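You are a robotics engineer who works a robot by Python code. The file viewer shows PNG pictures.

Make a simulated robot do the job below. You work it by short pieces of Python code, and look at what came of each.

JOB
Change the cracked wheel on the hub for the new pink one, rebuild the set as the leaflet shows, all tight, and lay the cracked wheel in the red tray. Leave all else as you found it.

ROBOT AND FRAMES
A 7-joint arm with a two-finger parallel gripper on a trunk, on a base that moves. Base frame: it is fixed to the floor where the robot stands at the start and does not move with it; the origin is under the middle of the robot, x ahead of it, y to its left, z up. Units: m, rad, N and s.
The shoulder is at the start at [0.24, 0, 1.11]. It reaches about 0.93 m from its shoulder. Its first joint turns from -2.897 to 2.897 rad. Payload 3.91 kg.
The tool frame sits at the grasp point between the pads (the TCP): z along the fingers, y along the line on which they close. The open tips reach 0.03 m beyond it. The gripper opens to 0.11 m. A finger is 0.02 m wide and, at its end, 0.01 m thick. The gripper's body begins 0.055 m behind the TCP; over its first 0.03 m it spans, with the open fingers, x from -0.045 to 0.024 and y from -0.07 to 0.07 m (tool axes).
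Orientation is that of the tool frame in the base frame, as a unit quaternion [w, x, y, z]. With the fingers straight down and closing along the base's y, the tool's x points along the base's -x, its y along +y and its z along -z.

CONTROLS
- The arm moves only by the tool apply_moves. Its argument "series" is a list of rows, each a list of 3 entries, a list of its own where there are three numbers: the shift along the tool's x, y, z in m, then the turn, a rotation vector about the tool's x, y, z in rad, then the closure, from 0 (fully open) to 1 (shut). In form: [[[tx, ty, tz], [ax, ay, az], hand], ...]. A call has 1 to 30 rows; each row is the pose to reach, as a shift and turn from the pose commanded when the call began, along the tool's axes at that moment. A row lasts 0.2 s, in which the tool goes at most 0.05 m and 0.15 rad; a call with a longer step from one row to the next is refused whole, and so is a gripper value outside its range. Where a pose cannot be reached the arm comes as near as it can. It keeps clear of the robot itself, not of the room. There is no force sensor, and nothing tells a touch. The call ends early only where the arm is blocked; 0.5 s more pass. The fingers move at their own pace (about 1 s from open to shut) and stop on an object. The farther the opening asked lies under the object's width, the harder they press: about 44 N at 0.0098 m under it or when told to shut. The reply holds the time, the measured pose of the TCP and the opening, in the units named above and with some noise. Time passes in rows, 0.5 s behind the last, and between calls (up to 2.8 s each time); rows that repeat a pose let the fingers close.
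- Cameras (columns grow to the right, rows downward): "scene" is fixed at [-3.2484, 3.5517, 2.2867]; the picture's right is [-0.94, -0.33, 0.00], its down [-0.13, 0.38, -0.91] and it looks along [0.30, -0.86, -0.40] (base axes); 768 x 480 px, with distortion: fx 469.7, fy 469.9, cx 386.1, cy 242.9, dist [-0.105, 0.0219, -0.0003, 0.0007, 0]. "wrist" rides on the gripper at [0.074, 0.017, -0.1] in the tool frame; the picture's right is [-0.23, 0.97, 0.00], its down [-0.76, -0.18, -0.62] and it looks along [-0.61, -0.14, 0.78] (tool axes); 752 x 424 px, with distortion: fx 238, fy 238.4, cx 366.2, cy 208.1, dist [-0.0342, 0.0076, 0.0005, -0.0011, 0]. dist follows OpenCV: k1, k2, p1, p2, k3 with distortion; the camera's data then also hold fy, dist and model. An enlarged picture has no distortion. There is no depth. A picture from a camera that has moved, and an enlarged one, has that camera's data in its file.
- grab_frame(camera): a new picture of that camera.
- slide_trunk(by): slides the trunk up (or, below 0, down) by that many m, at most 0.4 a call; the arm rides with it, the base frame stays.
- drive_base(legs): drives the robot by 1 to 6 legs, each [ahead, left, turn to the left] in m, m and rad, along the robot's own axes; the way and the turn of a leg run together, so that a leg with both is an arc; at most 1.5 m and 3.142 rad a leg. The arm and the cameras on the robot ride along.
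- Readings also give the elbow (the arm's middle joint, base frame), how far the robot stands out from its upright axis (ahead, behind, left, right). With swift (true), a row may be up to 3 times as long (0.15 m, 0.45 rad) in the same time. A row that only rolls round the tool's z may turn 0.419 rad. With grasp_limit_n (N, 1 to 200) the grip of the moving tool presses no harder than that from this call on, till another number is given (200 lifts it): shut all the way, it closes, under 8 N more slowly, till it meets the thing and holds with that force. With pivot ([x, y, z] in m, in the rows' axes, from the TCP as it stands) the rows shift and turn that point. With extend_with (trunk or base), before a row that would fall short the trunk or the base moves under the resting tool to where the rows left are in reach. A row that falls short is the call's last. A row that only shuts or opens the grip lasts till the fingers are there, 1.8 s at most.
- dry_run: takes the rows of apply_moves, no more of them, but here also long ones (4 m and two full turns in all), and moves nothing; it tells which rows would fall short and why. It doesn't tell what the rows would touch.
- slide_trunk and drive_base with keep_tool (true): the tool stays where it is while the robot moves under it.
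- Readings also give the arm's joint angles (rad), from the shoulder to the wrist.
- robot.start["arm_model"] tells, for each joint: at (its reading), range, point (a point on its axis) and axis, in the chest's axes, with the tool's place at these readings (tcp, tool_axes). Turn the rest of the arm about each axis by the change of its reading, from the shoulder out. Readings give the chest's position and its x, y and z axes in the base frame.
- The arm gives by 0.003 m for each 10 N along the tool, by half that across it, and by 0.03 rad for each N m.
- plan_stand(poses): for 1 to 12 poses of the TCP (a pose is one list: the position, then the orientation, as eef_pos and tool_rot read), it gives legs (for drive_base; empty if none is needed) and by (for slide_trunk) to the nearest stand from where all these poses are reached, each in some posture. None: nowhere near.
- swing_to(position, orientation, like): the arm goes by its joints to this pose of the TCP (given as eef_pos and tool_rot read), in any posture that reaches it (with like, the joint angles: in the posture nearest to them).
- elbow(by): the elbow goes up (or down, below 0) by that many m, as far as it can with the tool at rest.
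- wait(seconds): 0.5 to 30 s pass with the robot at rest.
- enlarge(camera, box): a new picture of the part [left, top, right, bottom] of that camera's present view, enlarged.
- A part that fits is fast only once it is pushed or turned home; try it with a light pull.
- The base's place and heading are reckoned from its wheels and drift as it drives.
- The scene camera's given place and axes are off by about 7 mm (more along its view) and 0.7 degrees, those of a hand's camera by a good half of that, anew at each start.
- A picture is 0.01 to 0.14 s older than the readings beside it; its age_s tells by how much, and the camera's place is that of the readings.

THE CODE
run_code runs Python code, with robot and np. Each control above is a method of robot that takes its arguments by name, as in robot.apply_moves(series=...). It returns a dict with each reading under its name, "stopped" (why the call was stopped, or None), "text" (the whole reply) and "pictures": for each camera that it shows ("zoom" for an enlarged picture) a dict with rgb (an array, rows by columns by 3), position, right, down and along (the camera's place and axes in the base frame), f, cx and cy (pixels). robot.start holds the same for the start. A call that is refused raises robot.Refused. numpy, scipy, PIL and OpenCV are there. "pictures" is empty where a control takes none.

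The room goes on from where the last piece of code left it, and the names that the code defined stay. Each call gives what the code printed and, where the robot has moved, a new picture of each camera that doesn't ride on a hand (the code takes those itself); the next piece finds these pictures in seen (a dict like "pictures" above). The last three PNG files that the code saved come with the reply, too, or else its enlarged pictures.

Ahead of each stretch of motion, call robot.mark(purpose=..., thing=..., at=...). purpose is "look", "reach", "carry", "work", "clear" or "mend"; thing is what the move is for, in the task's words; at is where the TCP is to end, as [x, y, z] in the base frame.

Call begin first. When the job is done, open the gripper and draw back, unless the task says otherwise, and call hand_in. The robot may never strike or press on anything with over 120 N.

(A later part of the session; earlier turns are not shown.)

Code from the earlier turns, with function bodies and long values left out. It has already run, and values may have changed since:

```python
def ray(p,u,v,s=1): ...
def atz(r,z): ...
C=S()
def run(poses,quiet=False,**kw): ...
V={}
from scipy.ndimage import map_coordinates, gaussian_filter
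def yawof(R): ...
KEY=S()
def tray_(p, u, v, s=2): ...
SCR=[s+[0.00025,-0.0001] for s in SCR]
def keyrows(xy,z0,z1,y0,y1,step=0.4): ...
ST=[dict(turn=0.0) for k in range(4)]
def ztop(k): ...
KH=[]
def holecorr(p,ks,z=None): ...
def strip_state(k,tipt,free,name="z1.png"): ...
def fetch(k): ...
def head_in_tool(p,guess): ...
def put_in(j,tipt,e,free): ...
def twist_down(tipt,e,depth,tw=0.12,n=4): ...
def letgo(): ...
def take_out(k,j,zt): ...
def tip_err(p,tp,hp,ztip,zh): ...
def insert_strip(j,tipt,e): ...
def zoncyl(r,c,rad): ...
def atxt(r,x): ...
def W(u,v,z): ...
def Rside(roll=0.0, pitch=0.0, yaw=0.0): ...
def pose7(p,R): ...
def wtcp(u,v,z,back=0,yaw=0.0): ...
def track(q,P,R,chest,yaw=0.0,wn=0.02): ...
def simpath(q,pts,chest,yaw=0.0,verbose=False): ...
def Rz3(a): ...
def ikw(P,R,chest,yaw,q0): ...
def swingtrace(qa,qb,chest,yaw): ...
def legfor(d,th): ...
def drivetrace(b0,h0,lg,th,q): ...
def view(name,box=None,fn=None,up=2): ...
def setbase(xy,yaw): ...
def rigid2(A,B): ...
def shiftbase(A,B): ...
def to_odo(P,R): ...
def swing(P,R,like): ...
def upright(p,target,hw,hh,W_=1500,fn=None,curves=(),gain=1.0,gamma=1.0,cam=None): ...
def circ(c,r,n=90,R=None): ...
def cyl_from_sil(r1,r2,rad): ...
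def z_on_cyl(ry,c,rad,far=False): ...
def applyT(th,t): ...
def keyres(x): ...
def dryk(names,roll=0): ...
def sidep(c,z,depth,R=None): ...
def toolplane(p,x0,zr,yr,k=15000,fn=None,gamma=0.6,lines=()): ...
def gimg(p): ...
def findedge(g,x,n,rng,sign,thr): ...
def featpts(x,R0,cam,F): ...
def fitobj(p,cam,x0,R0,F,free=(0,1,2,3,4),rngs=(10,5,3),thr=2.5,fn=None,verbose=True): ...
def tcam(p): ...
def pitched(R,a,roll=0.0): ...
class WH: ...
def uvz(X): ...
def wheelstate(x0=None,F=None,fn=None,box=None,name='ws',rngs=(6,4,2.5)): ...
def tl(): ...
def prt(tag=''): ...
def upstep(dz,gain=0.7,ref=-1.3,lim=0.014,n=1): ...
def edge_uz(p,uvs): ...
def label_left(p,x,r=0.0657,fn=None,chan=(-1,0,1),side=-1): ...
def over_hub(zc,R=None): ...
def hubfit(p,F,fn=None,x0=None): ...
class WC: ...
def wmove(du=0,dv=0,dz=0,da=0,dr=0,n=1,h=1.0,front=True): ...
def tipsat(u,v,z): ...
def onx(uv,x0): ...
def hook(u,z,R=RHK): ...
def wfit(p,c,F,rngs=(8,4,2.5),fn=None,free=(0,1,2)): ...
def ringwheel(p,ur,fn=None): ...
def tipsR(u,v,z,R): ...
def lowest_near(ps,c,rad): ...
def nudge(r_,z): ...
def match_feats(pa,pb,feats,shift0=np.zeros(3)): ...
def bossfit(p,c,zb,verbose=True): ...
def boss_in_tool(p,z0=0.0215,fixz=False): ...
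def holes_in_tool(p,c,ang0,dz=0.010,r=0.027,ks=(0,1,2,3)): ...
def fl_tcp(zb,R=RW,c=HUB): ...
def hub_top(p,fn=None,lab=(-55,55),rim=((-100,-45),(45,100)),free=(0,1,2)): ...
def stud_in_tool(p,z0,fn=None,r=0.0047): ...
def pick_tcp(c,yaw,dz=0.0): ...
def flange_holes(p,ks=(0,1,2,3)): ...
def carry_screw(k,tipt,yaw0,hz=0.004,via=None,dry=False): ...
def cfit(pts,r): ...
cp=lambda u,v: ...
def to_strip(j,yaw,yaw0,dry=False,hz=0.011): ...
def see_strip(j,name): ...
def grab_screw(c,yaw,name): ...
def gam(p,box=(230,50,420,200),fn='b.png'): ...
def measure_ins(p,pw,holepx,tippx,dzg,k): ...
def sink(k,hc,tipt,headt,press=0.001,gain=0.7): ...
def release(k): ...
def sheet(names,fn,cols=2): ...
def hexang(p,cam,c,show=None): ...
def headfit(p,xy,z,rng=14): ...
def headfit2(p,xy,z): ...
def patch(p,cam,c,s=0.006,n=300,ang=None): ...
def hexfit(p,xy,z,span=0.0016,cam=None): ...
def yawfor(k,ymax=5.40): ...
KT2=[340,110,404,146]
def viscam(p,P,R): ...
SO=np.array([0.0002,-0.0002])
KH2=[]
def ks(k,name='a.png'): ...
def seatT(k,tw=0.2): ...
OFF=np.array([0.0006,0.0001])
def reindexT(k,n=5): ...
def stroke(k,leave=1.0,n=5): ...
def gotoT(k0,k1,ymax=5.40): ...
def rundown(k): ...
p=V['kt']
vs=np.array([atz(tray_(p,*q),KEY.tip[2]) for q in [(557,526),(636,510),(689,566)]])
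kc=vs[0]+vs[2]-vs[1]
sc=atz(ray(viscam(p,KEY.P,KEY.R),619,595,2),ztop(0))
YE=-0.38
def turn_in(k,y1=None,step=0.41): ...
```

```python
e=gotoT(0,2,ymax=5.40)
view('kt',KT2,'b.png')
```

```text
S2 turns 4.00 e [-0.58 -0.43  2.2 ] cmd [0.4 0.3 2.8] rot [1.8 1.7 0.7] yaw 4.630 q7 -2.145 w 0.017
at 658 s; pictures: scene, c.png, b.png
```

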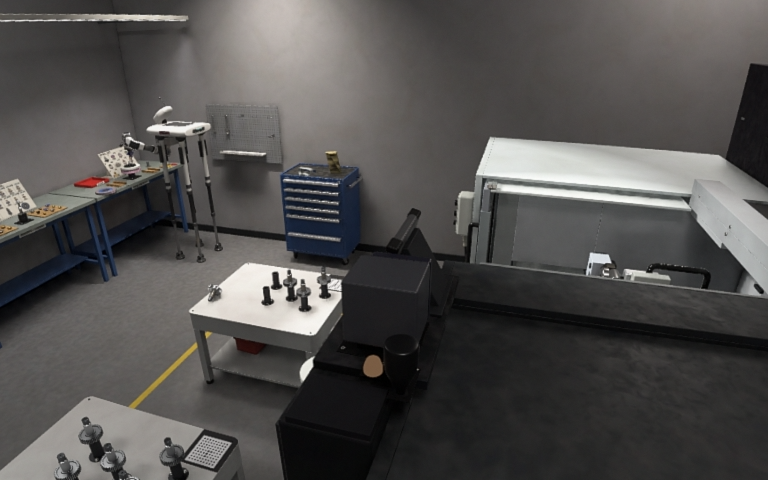

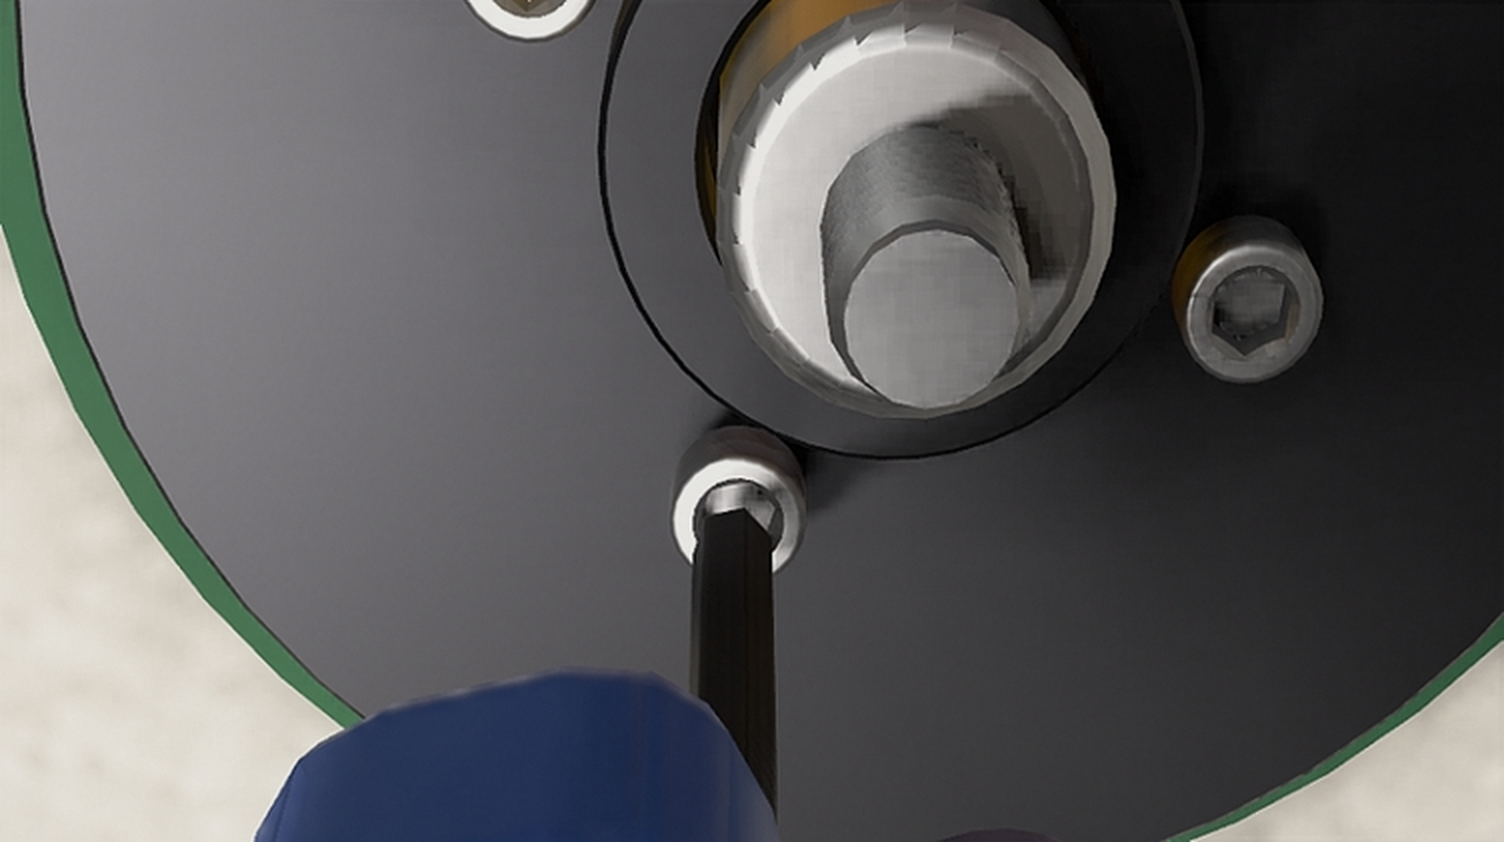

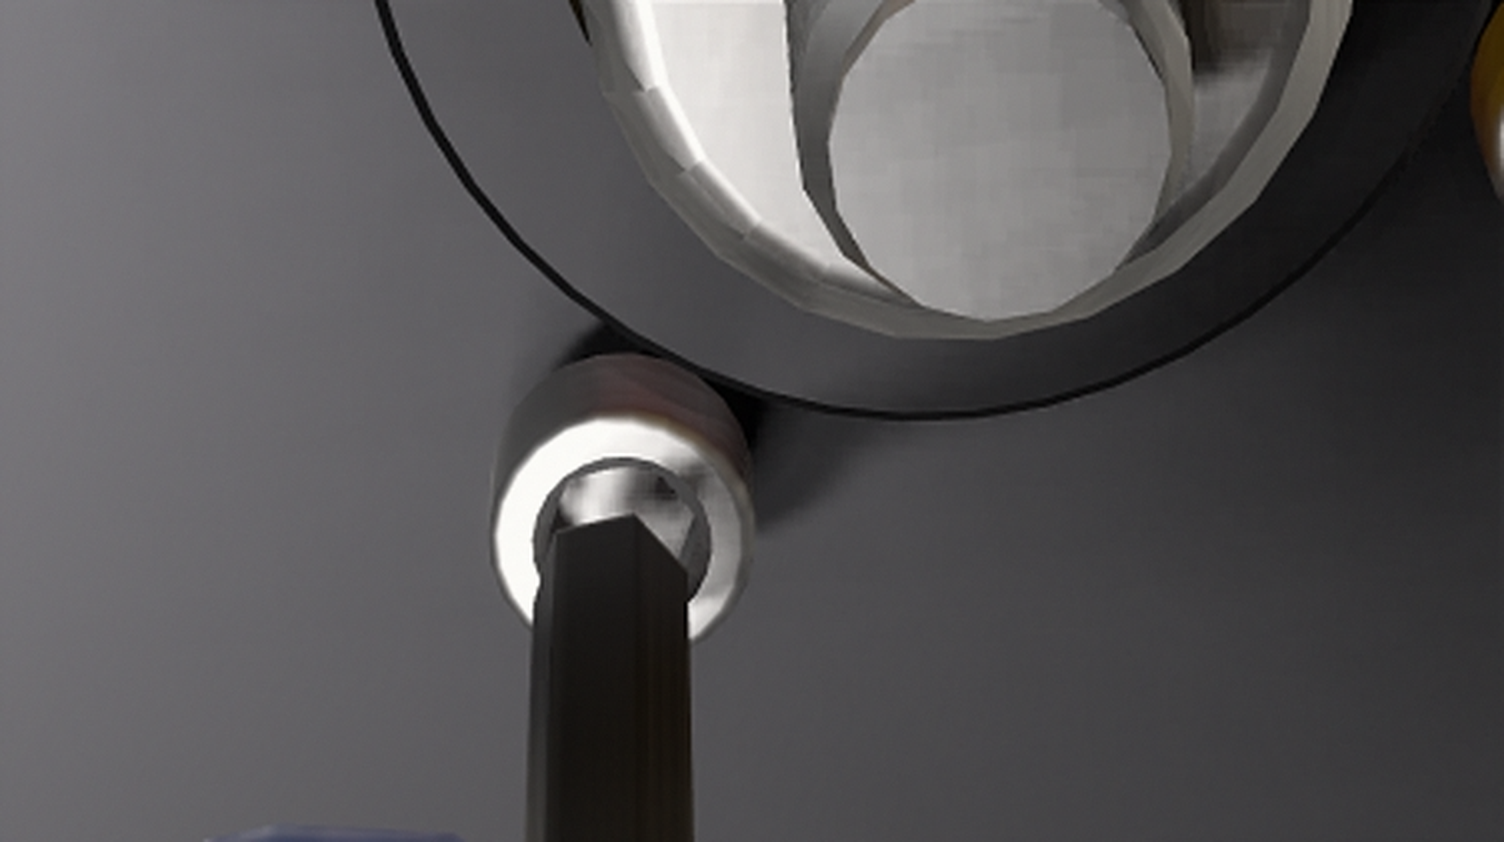

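```python
p=V['kt']
vs=np.array([atz(tray_(p,*q),KEY.tip[2]) for q in [(555,532),(636,514),(688,571)]]);kc=vs[0]+vs[2]-vs[1];print(kc*1000)
sc=atz(ray(viscam(p,KEY.P,KEY.R),622,545,2),ztop(2));print('socket',(sc[:2]-SCR[2])*1000)
KEY.tip=kc.copy();ks(2)
YE=-0.46
assert np.linalg.norm(sc[:2]-SCR[2]-SO)<0.0005
print(rundown(2))
```

```text
[-0.62   -0.2622 99.7   ]
socket [ 0.154  -0.2763]
S2 turns 4.00 e [-0.76 -0.67  2.2 ] cmd [0.22 0.07 2.8 ] rot [1.8 1.7 0.7] yaw 4.630 q7 -2.145 w 0.017
S2 turns 4.00 e [-0.57  0.14 -3.58] cmd [ 0.98  0.73 -4.1 ] rot [-3.9  1.2  8.4] yaw 4.430 q7 -1.969 w 0.017
S2 turns 3.21 e [ 0.18  0.44 -3.36] cmd [ 0.69  0.52 -4.  ] rot [-6.6 -5.8 -2.7] yaw -0.460 q7 2.869 w 0.017
S2 turns 3.21 e [-0.53  0.16  1.27] cmd [0.4 0.3 2.4] rot [-1.1 -4.2 -4.9] yaw 4.876 q7 -2.389 w 0.017
S2 turns 3.21 e [-0.11 -0.1  -3.54] cmd [ 0.93  0.14 -3.57] rot [-1.5 -2.4  7.2] yaw 4.676 q7 -2.215 w 0.017
S2 turns 2.37 e [ 0.14  0.36 -3.41] cmd [ 0.66  0.22 -3.47] rot [-0.5 -6.8 -2.8] yaw -0.460 q7 2.873 w 0.017
S2 turns 2.37 e [-1.05  0.52  1.8 ] cmd [0.4  0.3  2.93] rot [ 0.6 -2.2  2.5] yaw 4.876 q7 -2.386 w 0.017
S2 turns 2.37 e [-0.28  0.03 -3.44] cmd [ 1.45 -0.22 -3.56] rot [ 1.4 -1.6  1.8] yaw 4.676 q7 -2.203 w 0.017
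S2 turns 1.54 e [-0.08  0.45 -3.45] cmd [ 0.93  0.04 -3.46] rot [-5.1 -5.  -3. ] yaw -0.460 q7 2.862 w 0.017
S2 turns 1.54 e [-0.66  1.47  2.47] cmd [0.4  0.3  2.94] rot [ 1.7 -2.   2.2] yaw 4.876 q7 -2.402 w 0.017
S2 turns 1.54 e [-0.21  0.04 -3.56] cmd [ 1.06 -1.17 -4.23] rot [ 3.6 -4.9  6. ] yaw 4.676 q7 -2.227 w 0.017
S2 turns 0.71 e [ 0.04  0.21 -3.62] cmd [ 0.73 -0.43 -4.13] rot [-0.1 -5.3  1.6] yaw -0.460 q7 2.868 w 0.017
True
at 686 s; pictures: scene, c.png, a.png
```

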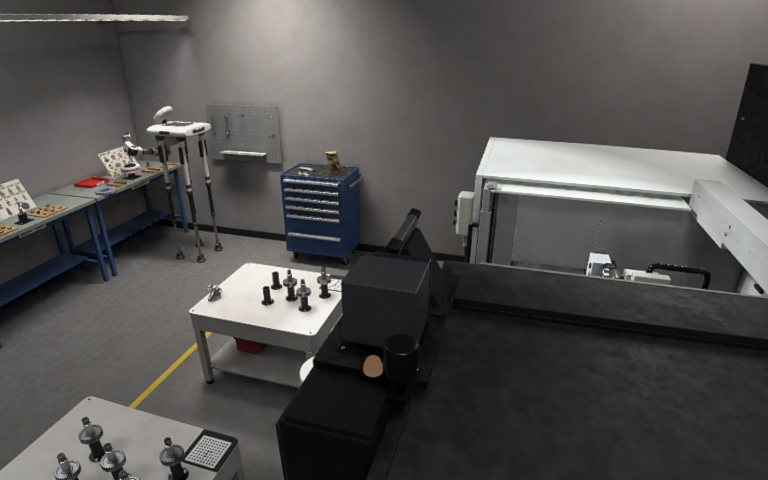

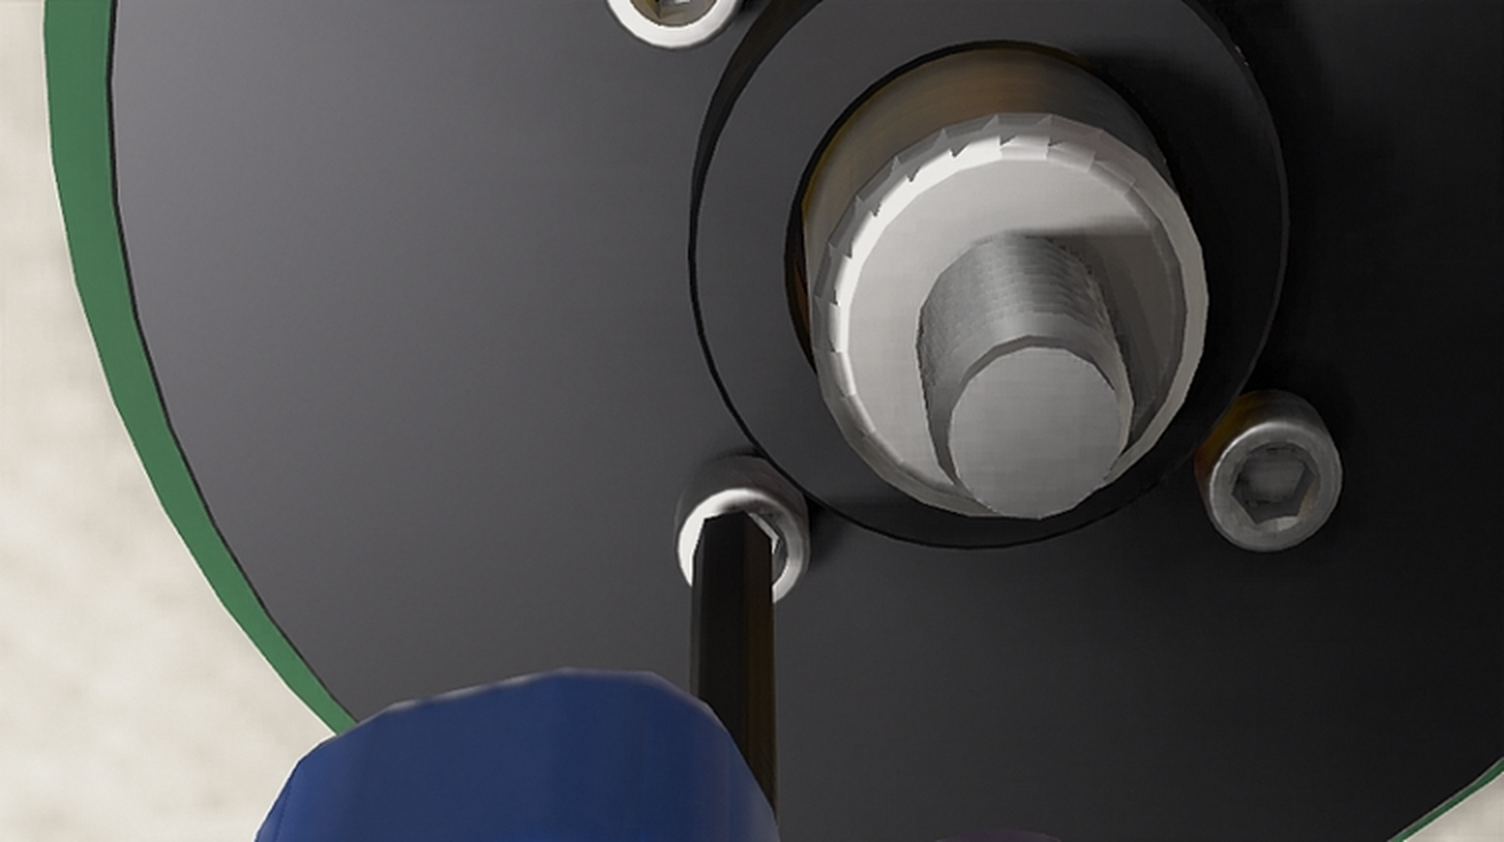

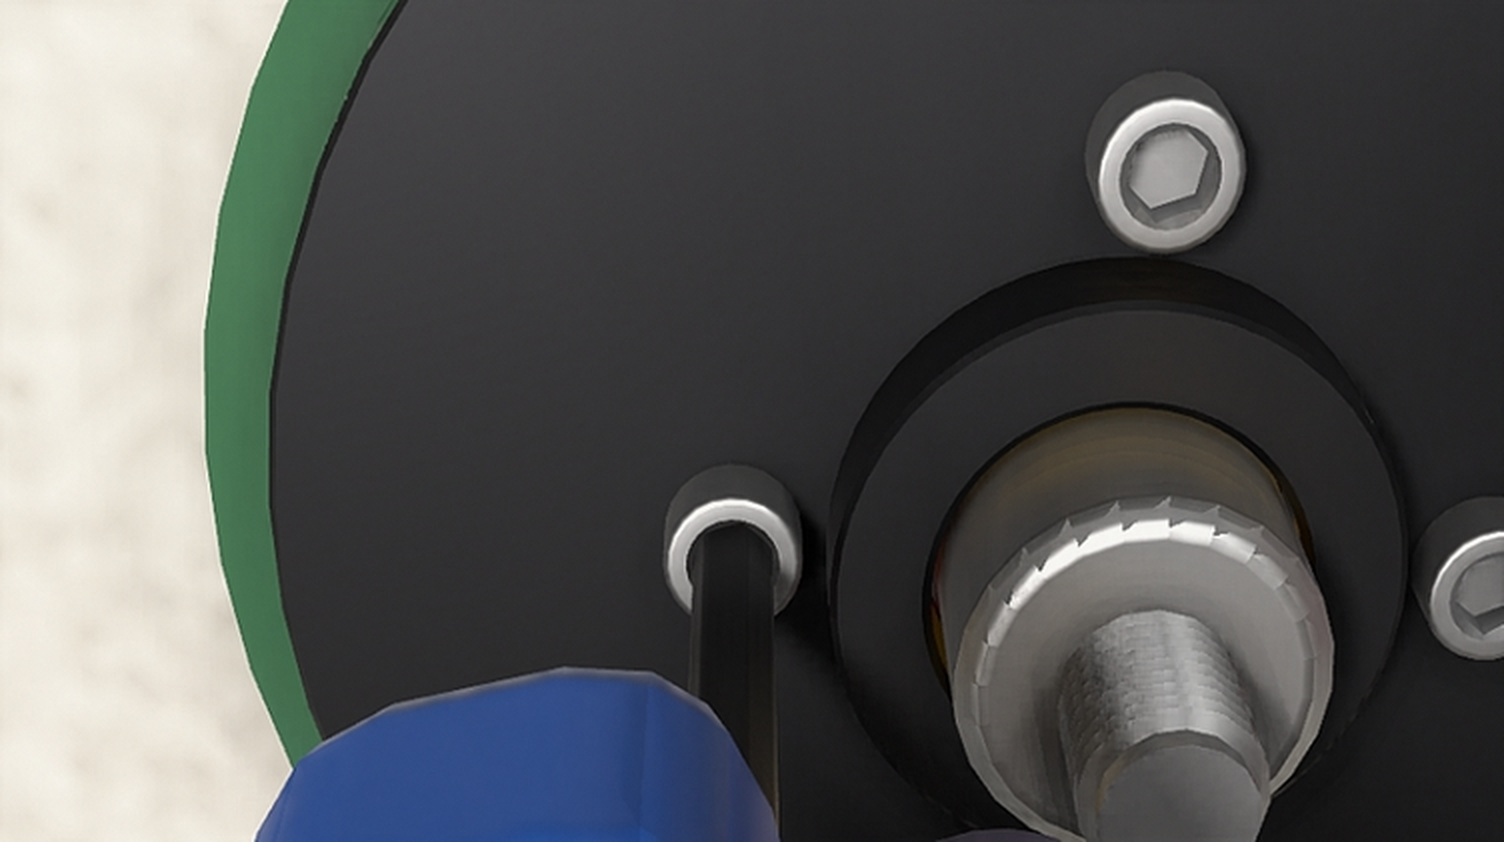

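```python
print(stroke(2,leave=0.8));print(ST[2]['turn'],KEY.yaw)
```

```text
S2 turns 0.71 e [-0.89  0.78  1.22] cmd [0.4  0.3  2.27] rot [-0.8 -2.7  1.7] yaw 4.876 q7 -2.395 w 0.017
S2 turns 0.71 e [-0.17  0.05 -3.55] cmd [ 1.29 -0.48 -3.65] rot [-2.5 -0.   4. ] yaw 4.676 q7 -2.213 w 0.017
S2 turns 0.13 e [ 0.07  0.52 -3.11] cmd [ 0.84 -0.09 -3.55] rot [-0.9 -3.2 -0.8] yaw 1.141 q7 1.285 w 0.017
True
0.7999999999999998 1.141425727958696
at 693 s; pictures: scene, c.png, a.png
```

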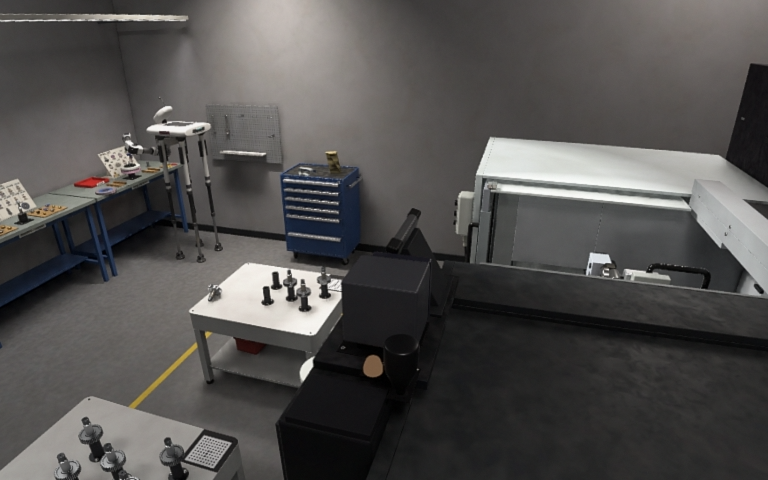

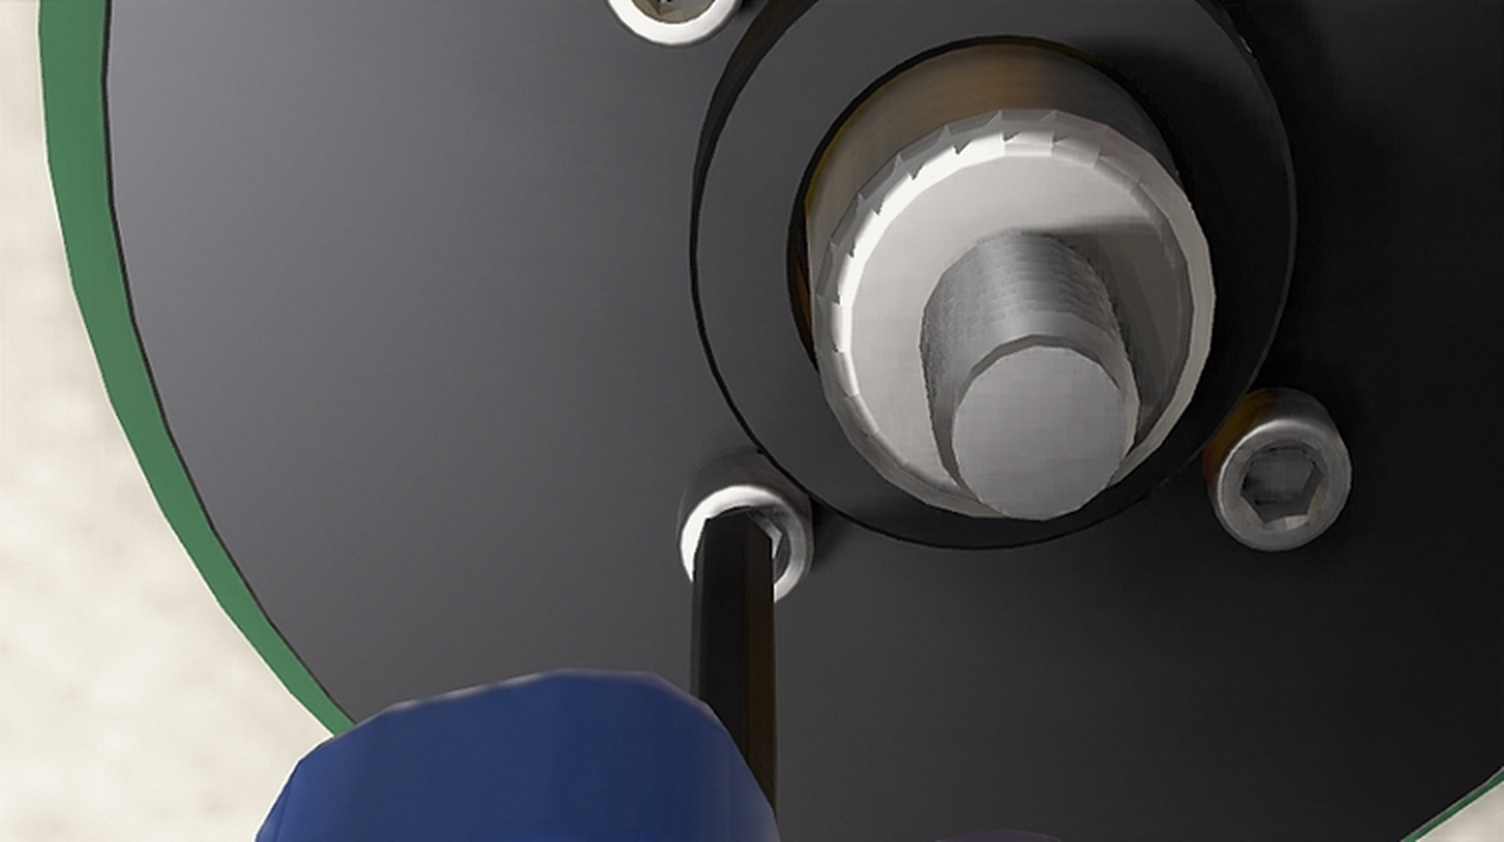

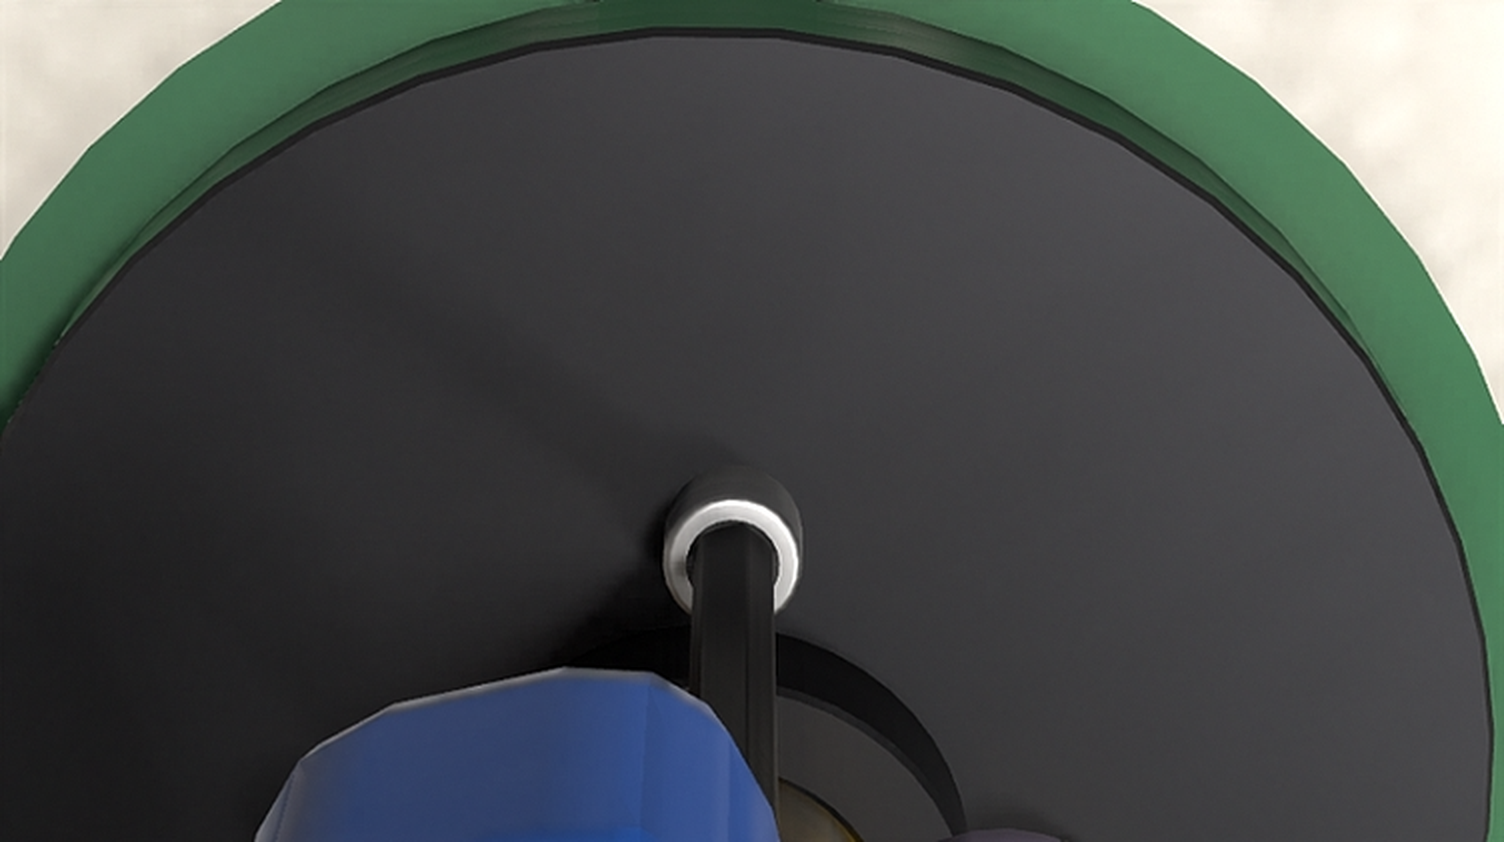

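```python
def handle_x(p):
    im=p['rgb'].astype(float);m=np.clip((im[...,2]-im[...,0]-25)/15,0,1)[400:418,60:420]
    return (m*np.arange(60,420)).sum()/m.sum()
HX0=handle_x(V['kz']);print(HX0,[round(handle_x(h[4]),1) for h in KH2[-12:]])
def nudge(k,a):
    z=ztop(k)+KEY.dz
    n=max(1,int(np.ceil(abs(a)/0.12)))
    run(keyrows(KEY.xy,z-0.0046,z-0.0046-a/2/np.pi*0.001,KEY.yaw,KEY.yaw-a,abs(a)/n+1e-6),quiet=True)
    ST[k]['turn']-=a;KEY.yaw-=a;ks(k);KEY.hx=handle_x(V['kz'])-HX0;print('   turn %.2f lag %.4f handle %.1f px'%(ST[k]['turn'],KEY.re[2],KEY.hx))
for i in range(7):
    nudge(2,0.2)
    if KEY.re[2]>0.012 or abs(KEY.hx)>2.5: break
```

```text
271.7152664480592 [np.float64(249.5), np.float64(252.0), np.float64(256.2), np.float64(251.4), np.float64(247.7), np.float64(255.4), np.float64(248.6), np.float64(251.3), np.float64(255.3), np.float64(250.0), np.float64(251.9), np.float64(271.7)]
S2 turns 0.10 e [-0.05  0.57 -3.21] cmd [ 0.84 -0.09 -3.55] rot [-3.2 -6.2  2.1] yaw 0.941 q7 1.485 w 0.017
   turn 0.60 lag 0.0021 handle -2.8 px
at 694 s; pictures: scene, a.png
```

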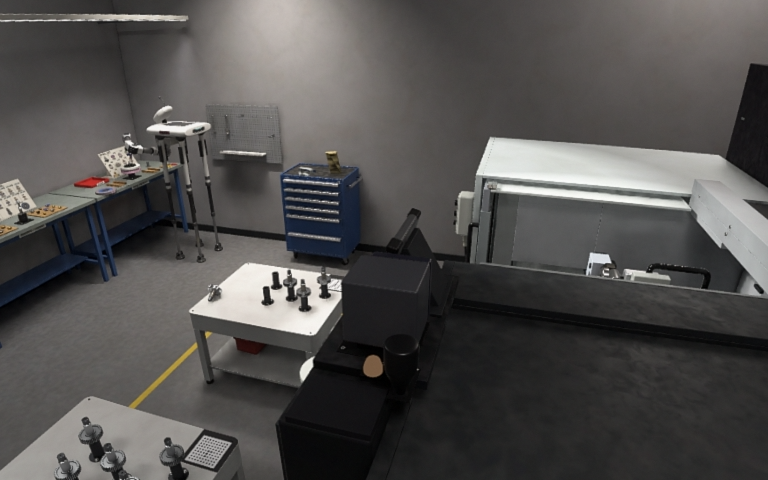

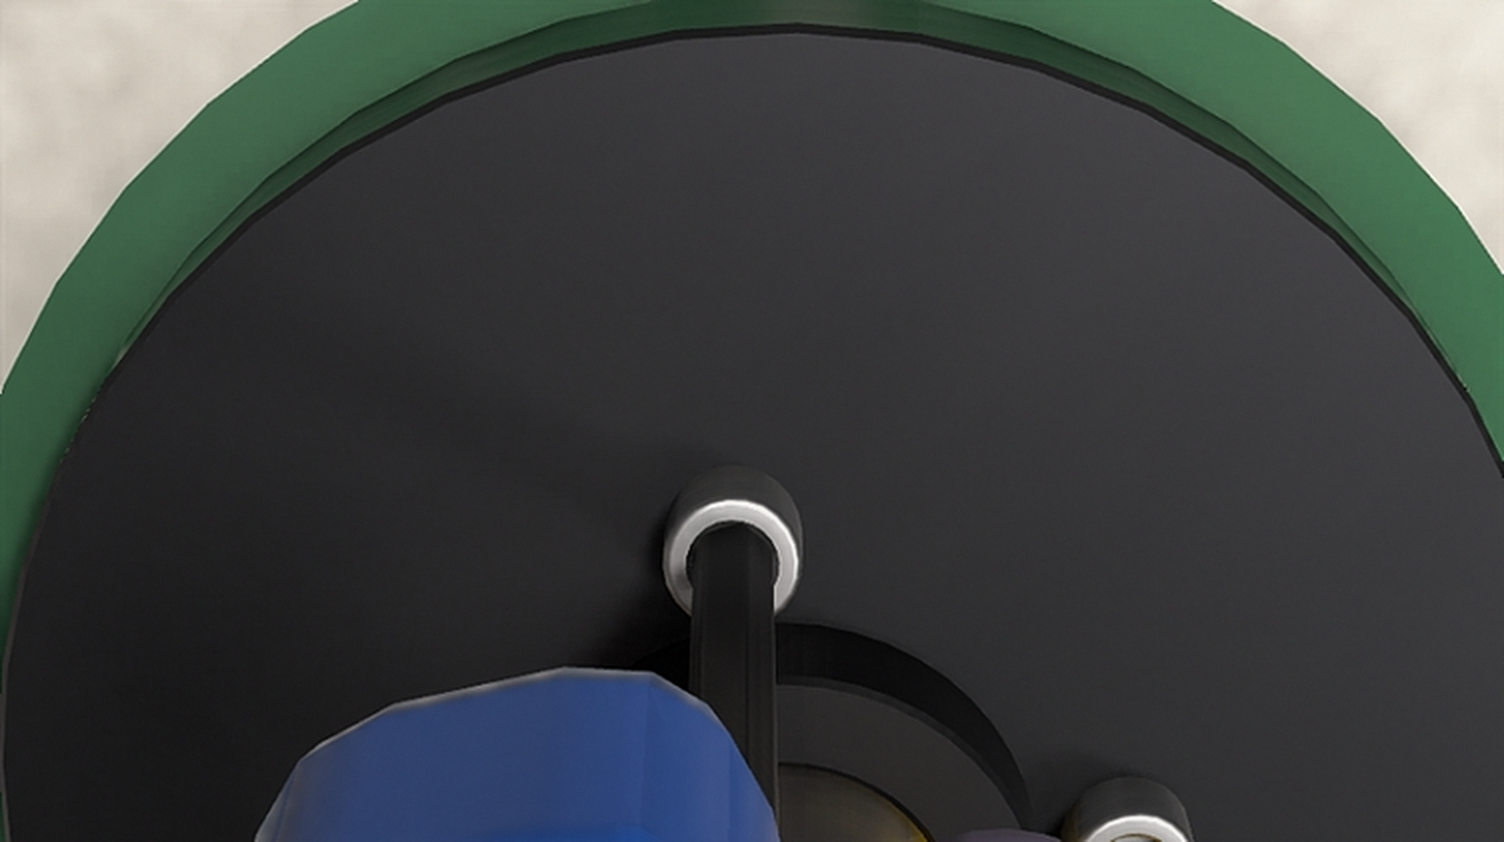

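```python
def handle_x(p):
    im=gaussian_filter(p['rgb'].astype(float),(1,1,0))+3;m=(im[...,2]/im.sum(2)>0.43)
    xs=[]
    for v in range(385,415):
        i=np.where(m[v,60:420])[0];xs.append(i.min()+60)
    return float(np.mean(xs))
HX0=handle_x(V['kz']);print(HX0,[round(handle_x(h[4]),1) for h in KH2[-14:]])
for i in range(6):
    nudge(2,0.2)
    if KEY.re[2]>0.012 or abs(KEY.hx)>3: break
```

```text
156.36666666666667 [139.4, 139.6, 140.2, 139.6, 139.7, 140.3, 139.8, 139.9, 140.5, 140.1, 140.1, 140.7, 162.1, 156.4]
S2 turns 0.06 e [ 0.11  0.44 -3.2 ] cmd [ 0.84 -0.09 -3.55] rot [ 5.  -6.5 -2.7] yaw 0.741 q7 1.684 w 0.017
   turn 0.40 lag -0.0027 handle -2.3 px
S2 turns 0.03 e [-0.06  0.56 -3.23] cmd [ 0.84 -0.09 -3.55] rot [  1.1 -10.2   0.4] yaw 0.541 q7 1.883 w 0.017
   turn 0.20 lag 0.0004 handle -4.8 px
at 695 s; pictures: scene, a.png
```

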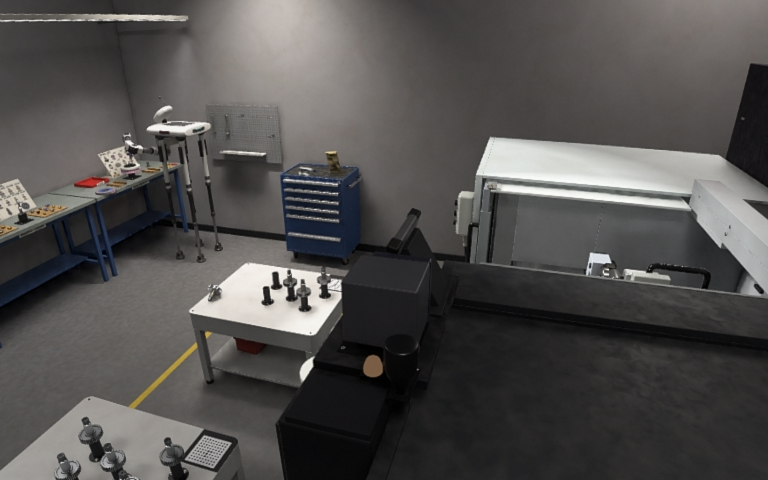

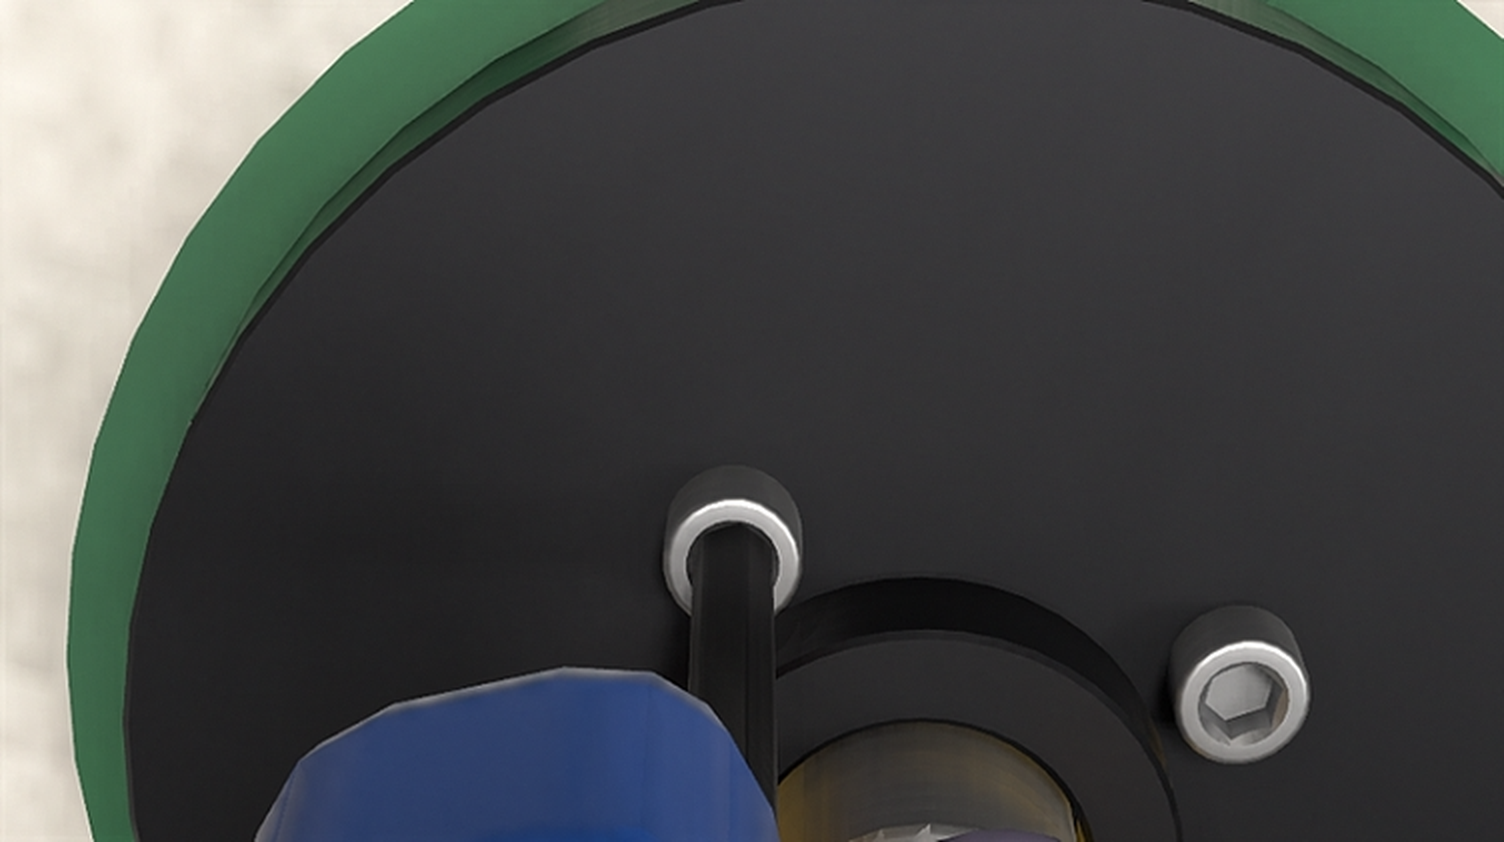

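```python
def handle_x(p):
    g=gimg(p);out=[]
    for (u,v),n in [((139.5,400),(0.88,0.47)),((133,412),(0.88,0.47)),((146,388),(0.88,0.47)),((362,365),(0.86,-0.5)),((370,380),(0.86,-0.5))]:
        q=findedge(g,np.array([u,v],float),np.array(n),8,0,1.5)
        out.append(np.nan if q is None else (q-[u,v])@np.array(n)/n[0])
    return np.array(out)
H0=handle_x(KH2[-8][4]);print(H0,[np.nanmedian(handle_x(h[4])-H0).round(1) for h in KH2[-14:]])
def nudge(k,a):
    z=ztop(k)+KEY.dz
    n=max(1,int(np.ceil(abs(a)/0.12)))
    run(keyrows(KEY.xy,z-0.0046,z-0.0046-a/2/np.pi*0.001,KEY.yaw,KEY.yaw-a,abs(a)/n+1e-6),quiet=True)
    ST[k]['turn']-=a;KEY.yaw-=a;ks(k);KEY.hx=np.nanmedian(handle_x(V['kz'])-H0);print('   turn %.2f lag %.4f handle %.1f px'%(ST[k]['turn'],KEY.re[2],KEY.hx))
for i in range(5):
    nudge(2,0.18)
    if KEY.re[2]>0.012 or abs(KEY.hx)>3 or C.r['gripper_width']>0.0175: break
```

```text
[-2.16   -2.5145 -1.8027  1.6292  2.1193] [np.float64(-0.3), np.float64(-0.3), np.float64(-0.2), np.float64(-0.2), np.float64(-0.2), np.float64(-0.0), np.float64(0.0), np.float64(-0.2), np.float64(0.0), np.float64(0.1), np.float64(-0.2), np.float64(-0.2), np.float64(-0.3), np.float64(-0.1)]
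S2 turns 0.00 e [ 0.01  0.47 -3.23] cmd [ 0.84 -0.09 -3.55] rot [-0.7 -4.   2.2] yaw 0.361 q7 2.051 w 0.017
   turn 0.02 lag 0.0022 handle -0.2 px
S2 turns -0.03 e [ 0.04  0.45 -3.12] cmd [ 0.84 -0.09 -3.55] rot [-3.5 -0.4  1.2] yaw 0.181 q7 2.248 w 0.017
   turn -0.16 lag 0.0012 handle -0.3 px
S2 turns -0.05 e [ 0.04  0.38 -3.29] cmd [ 0.84 -0.09 -3.55] rot [-2.5 -0.3  5.8] yaw 0.001 q7 2.412 w 0.017
   turn -0.34 lag 0.0058 handle -0.3 px
S2 turns -0.08 e [-0.06  0.43 -3.3 ] cmd [ 0.84 -0.09 -3.55] rot [-1.3  0.5  5.2] yaw -0.179 q7 2.585 w 0.017
   turn -0.52 lag 0.0052 handle -0.3 px
S2 turns -0.11 e [-0.04  0.34 -3.39] cmd [ 0.84 -0.09 -3.55] rot [2.1 1.4 5.5] yaw -0.359 q7 2.752 w 0.017
   turn -0.70 lag 0.0055 handle -0.3 px
at 699 s; pictures: scene, a.png
```

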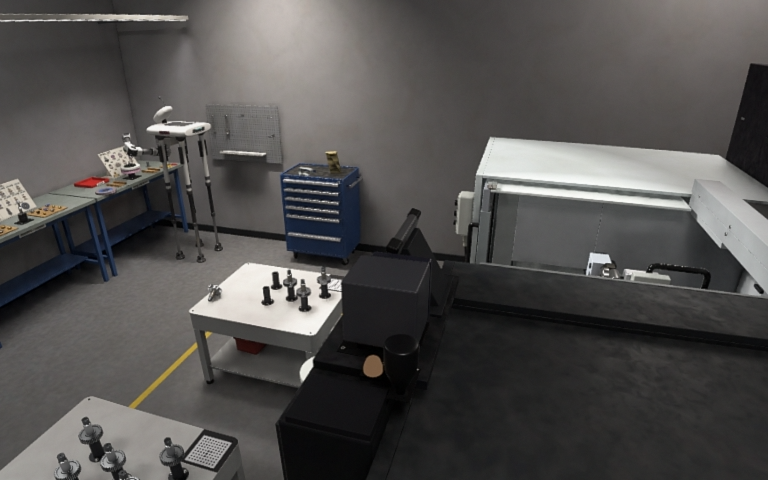

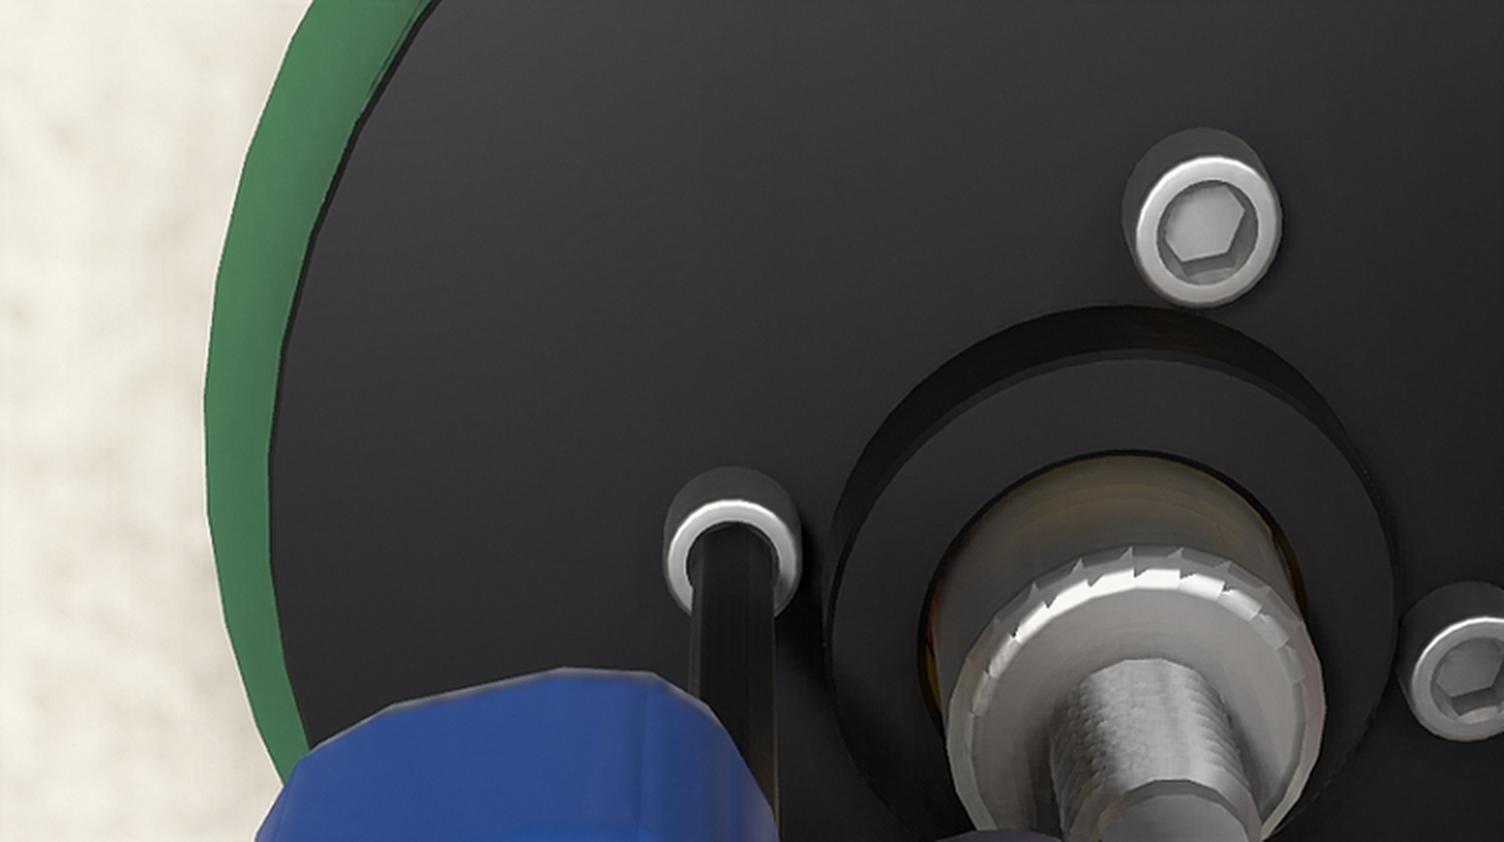

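```python
nudge(2,0.2)
```

```text
S2 turns -0.14 e [-0.11  0.37 -3.36] cmd [ 0.84 -0.09 -3.55] rot [ 5.3 -4.5  5.9] yaw -0.559 q7 2.941 w 0.017
   turn -0.90 lag 0.0059 handle -0.3 px
at 700 s; pictures: scene, a.png
```

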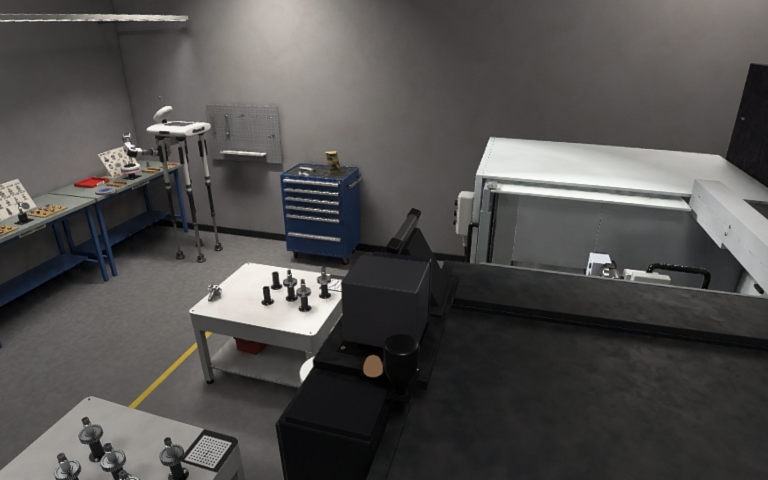

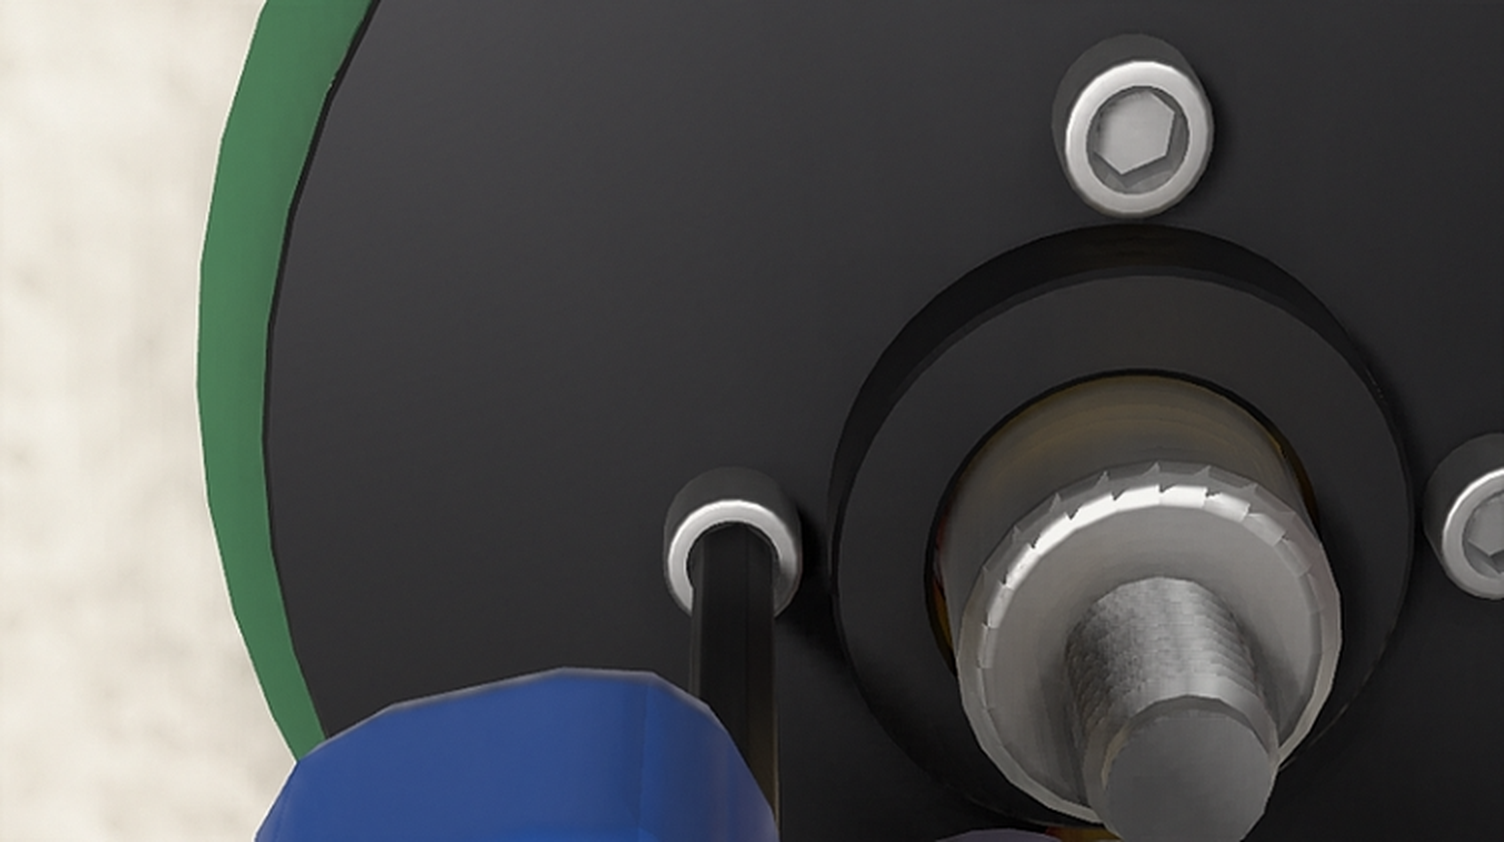

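```python
reindexT(2,3);view('kt',KT2,'b.png')
for h in KH[:3]: print(h[0],round(h[1],2),(h[4][0]*1000).round(2),round(yawof(h[4][3]),4),round(yawof(h[2]['cmd'][1]),4))
```

```text
S2 turns -0.14 e [-1.4   0.47  1.77] cmd [0.4  0.3  2.85] rot [-4.6  1.2 -3.3] yaw 2.683 q7 -0.188 w 0.017
3 0.0 [-0.28  0.77  1.48] -0.5019 -0.5036
3 0.0 [-0.19 -0.31 -3.49] -0.3083 -0.3036
3 5.8 [-0.35 -0.31 -2.72] -0.8916 -0.8868
at 702 s; pictures: scene, c.png, b.png
```

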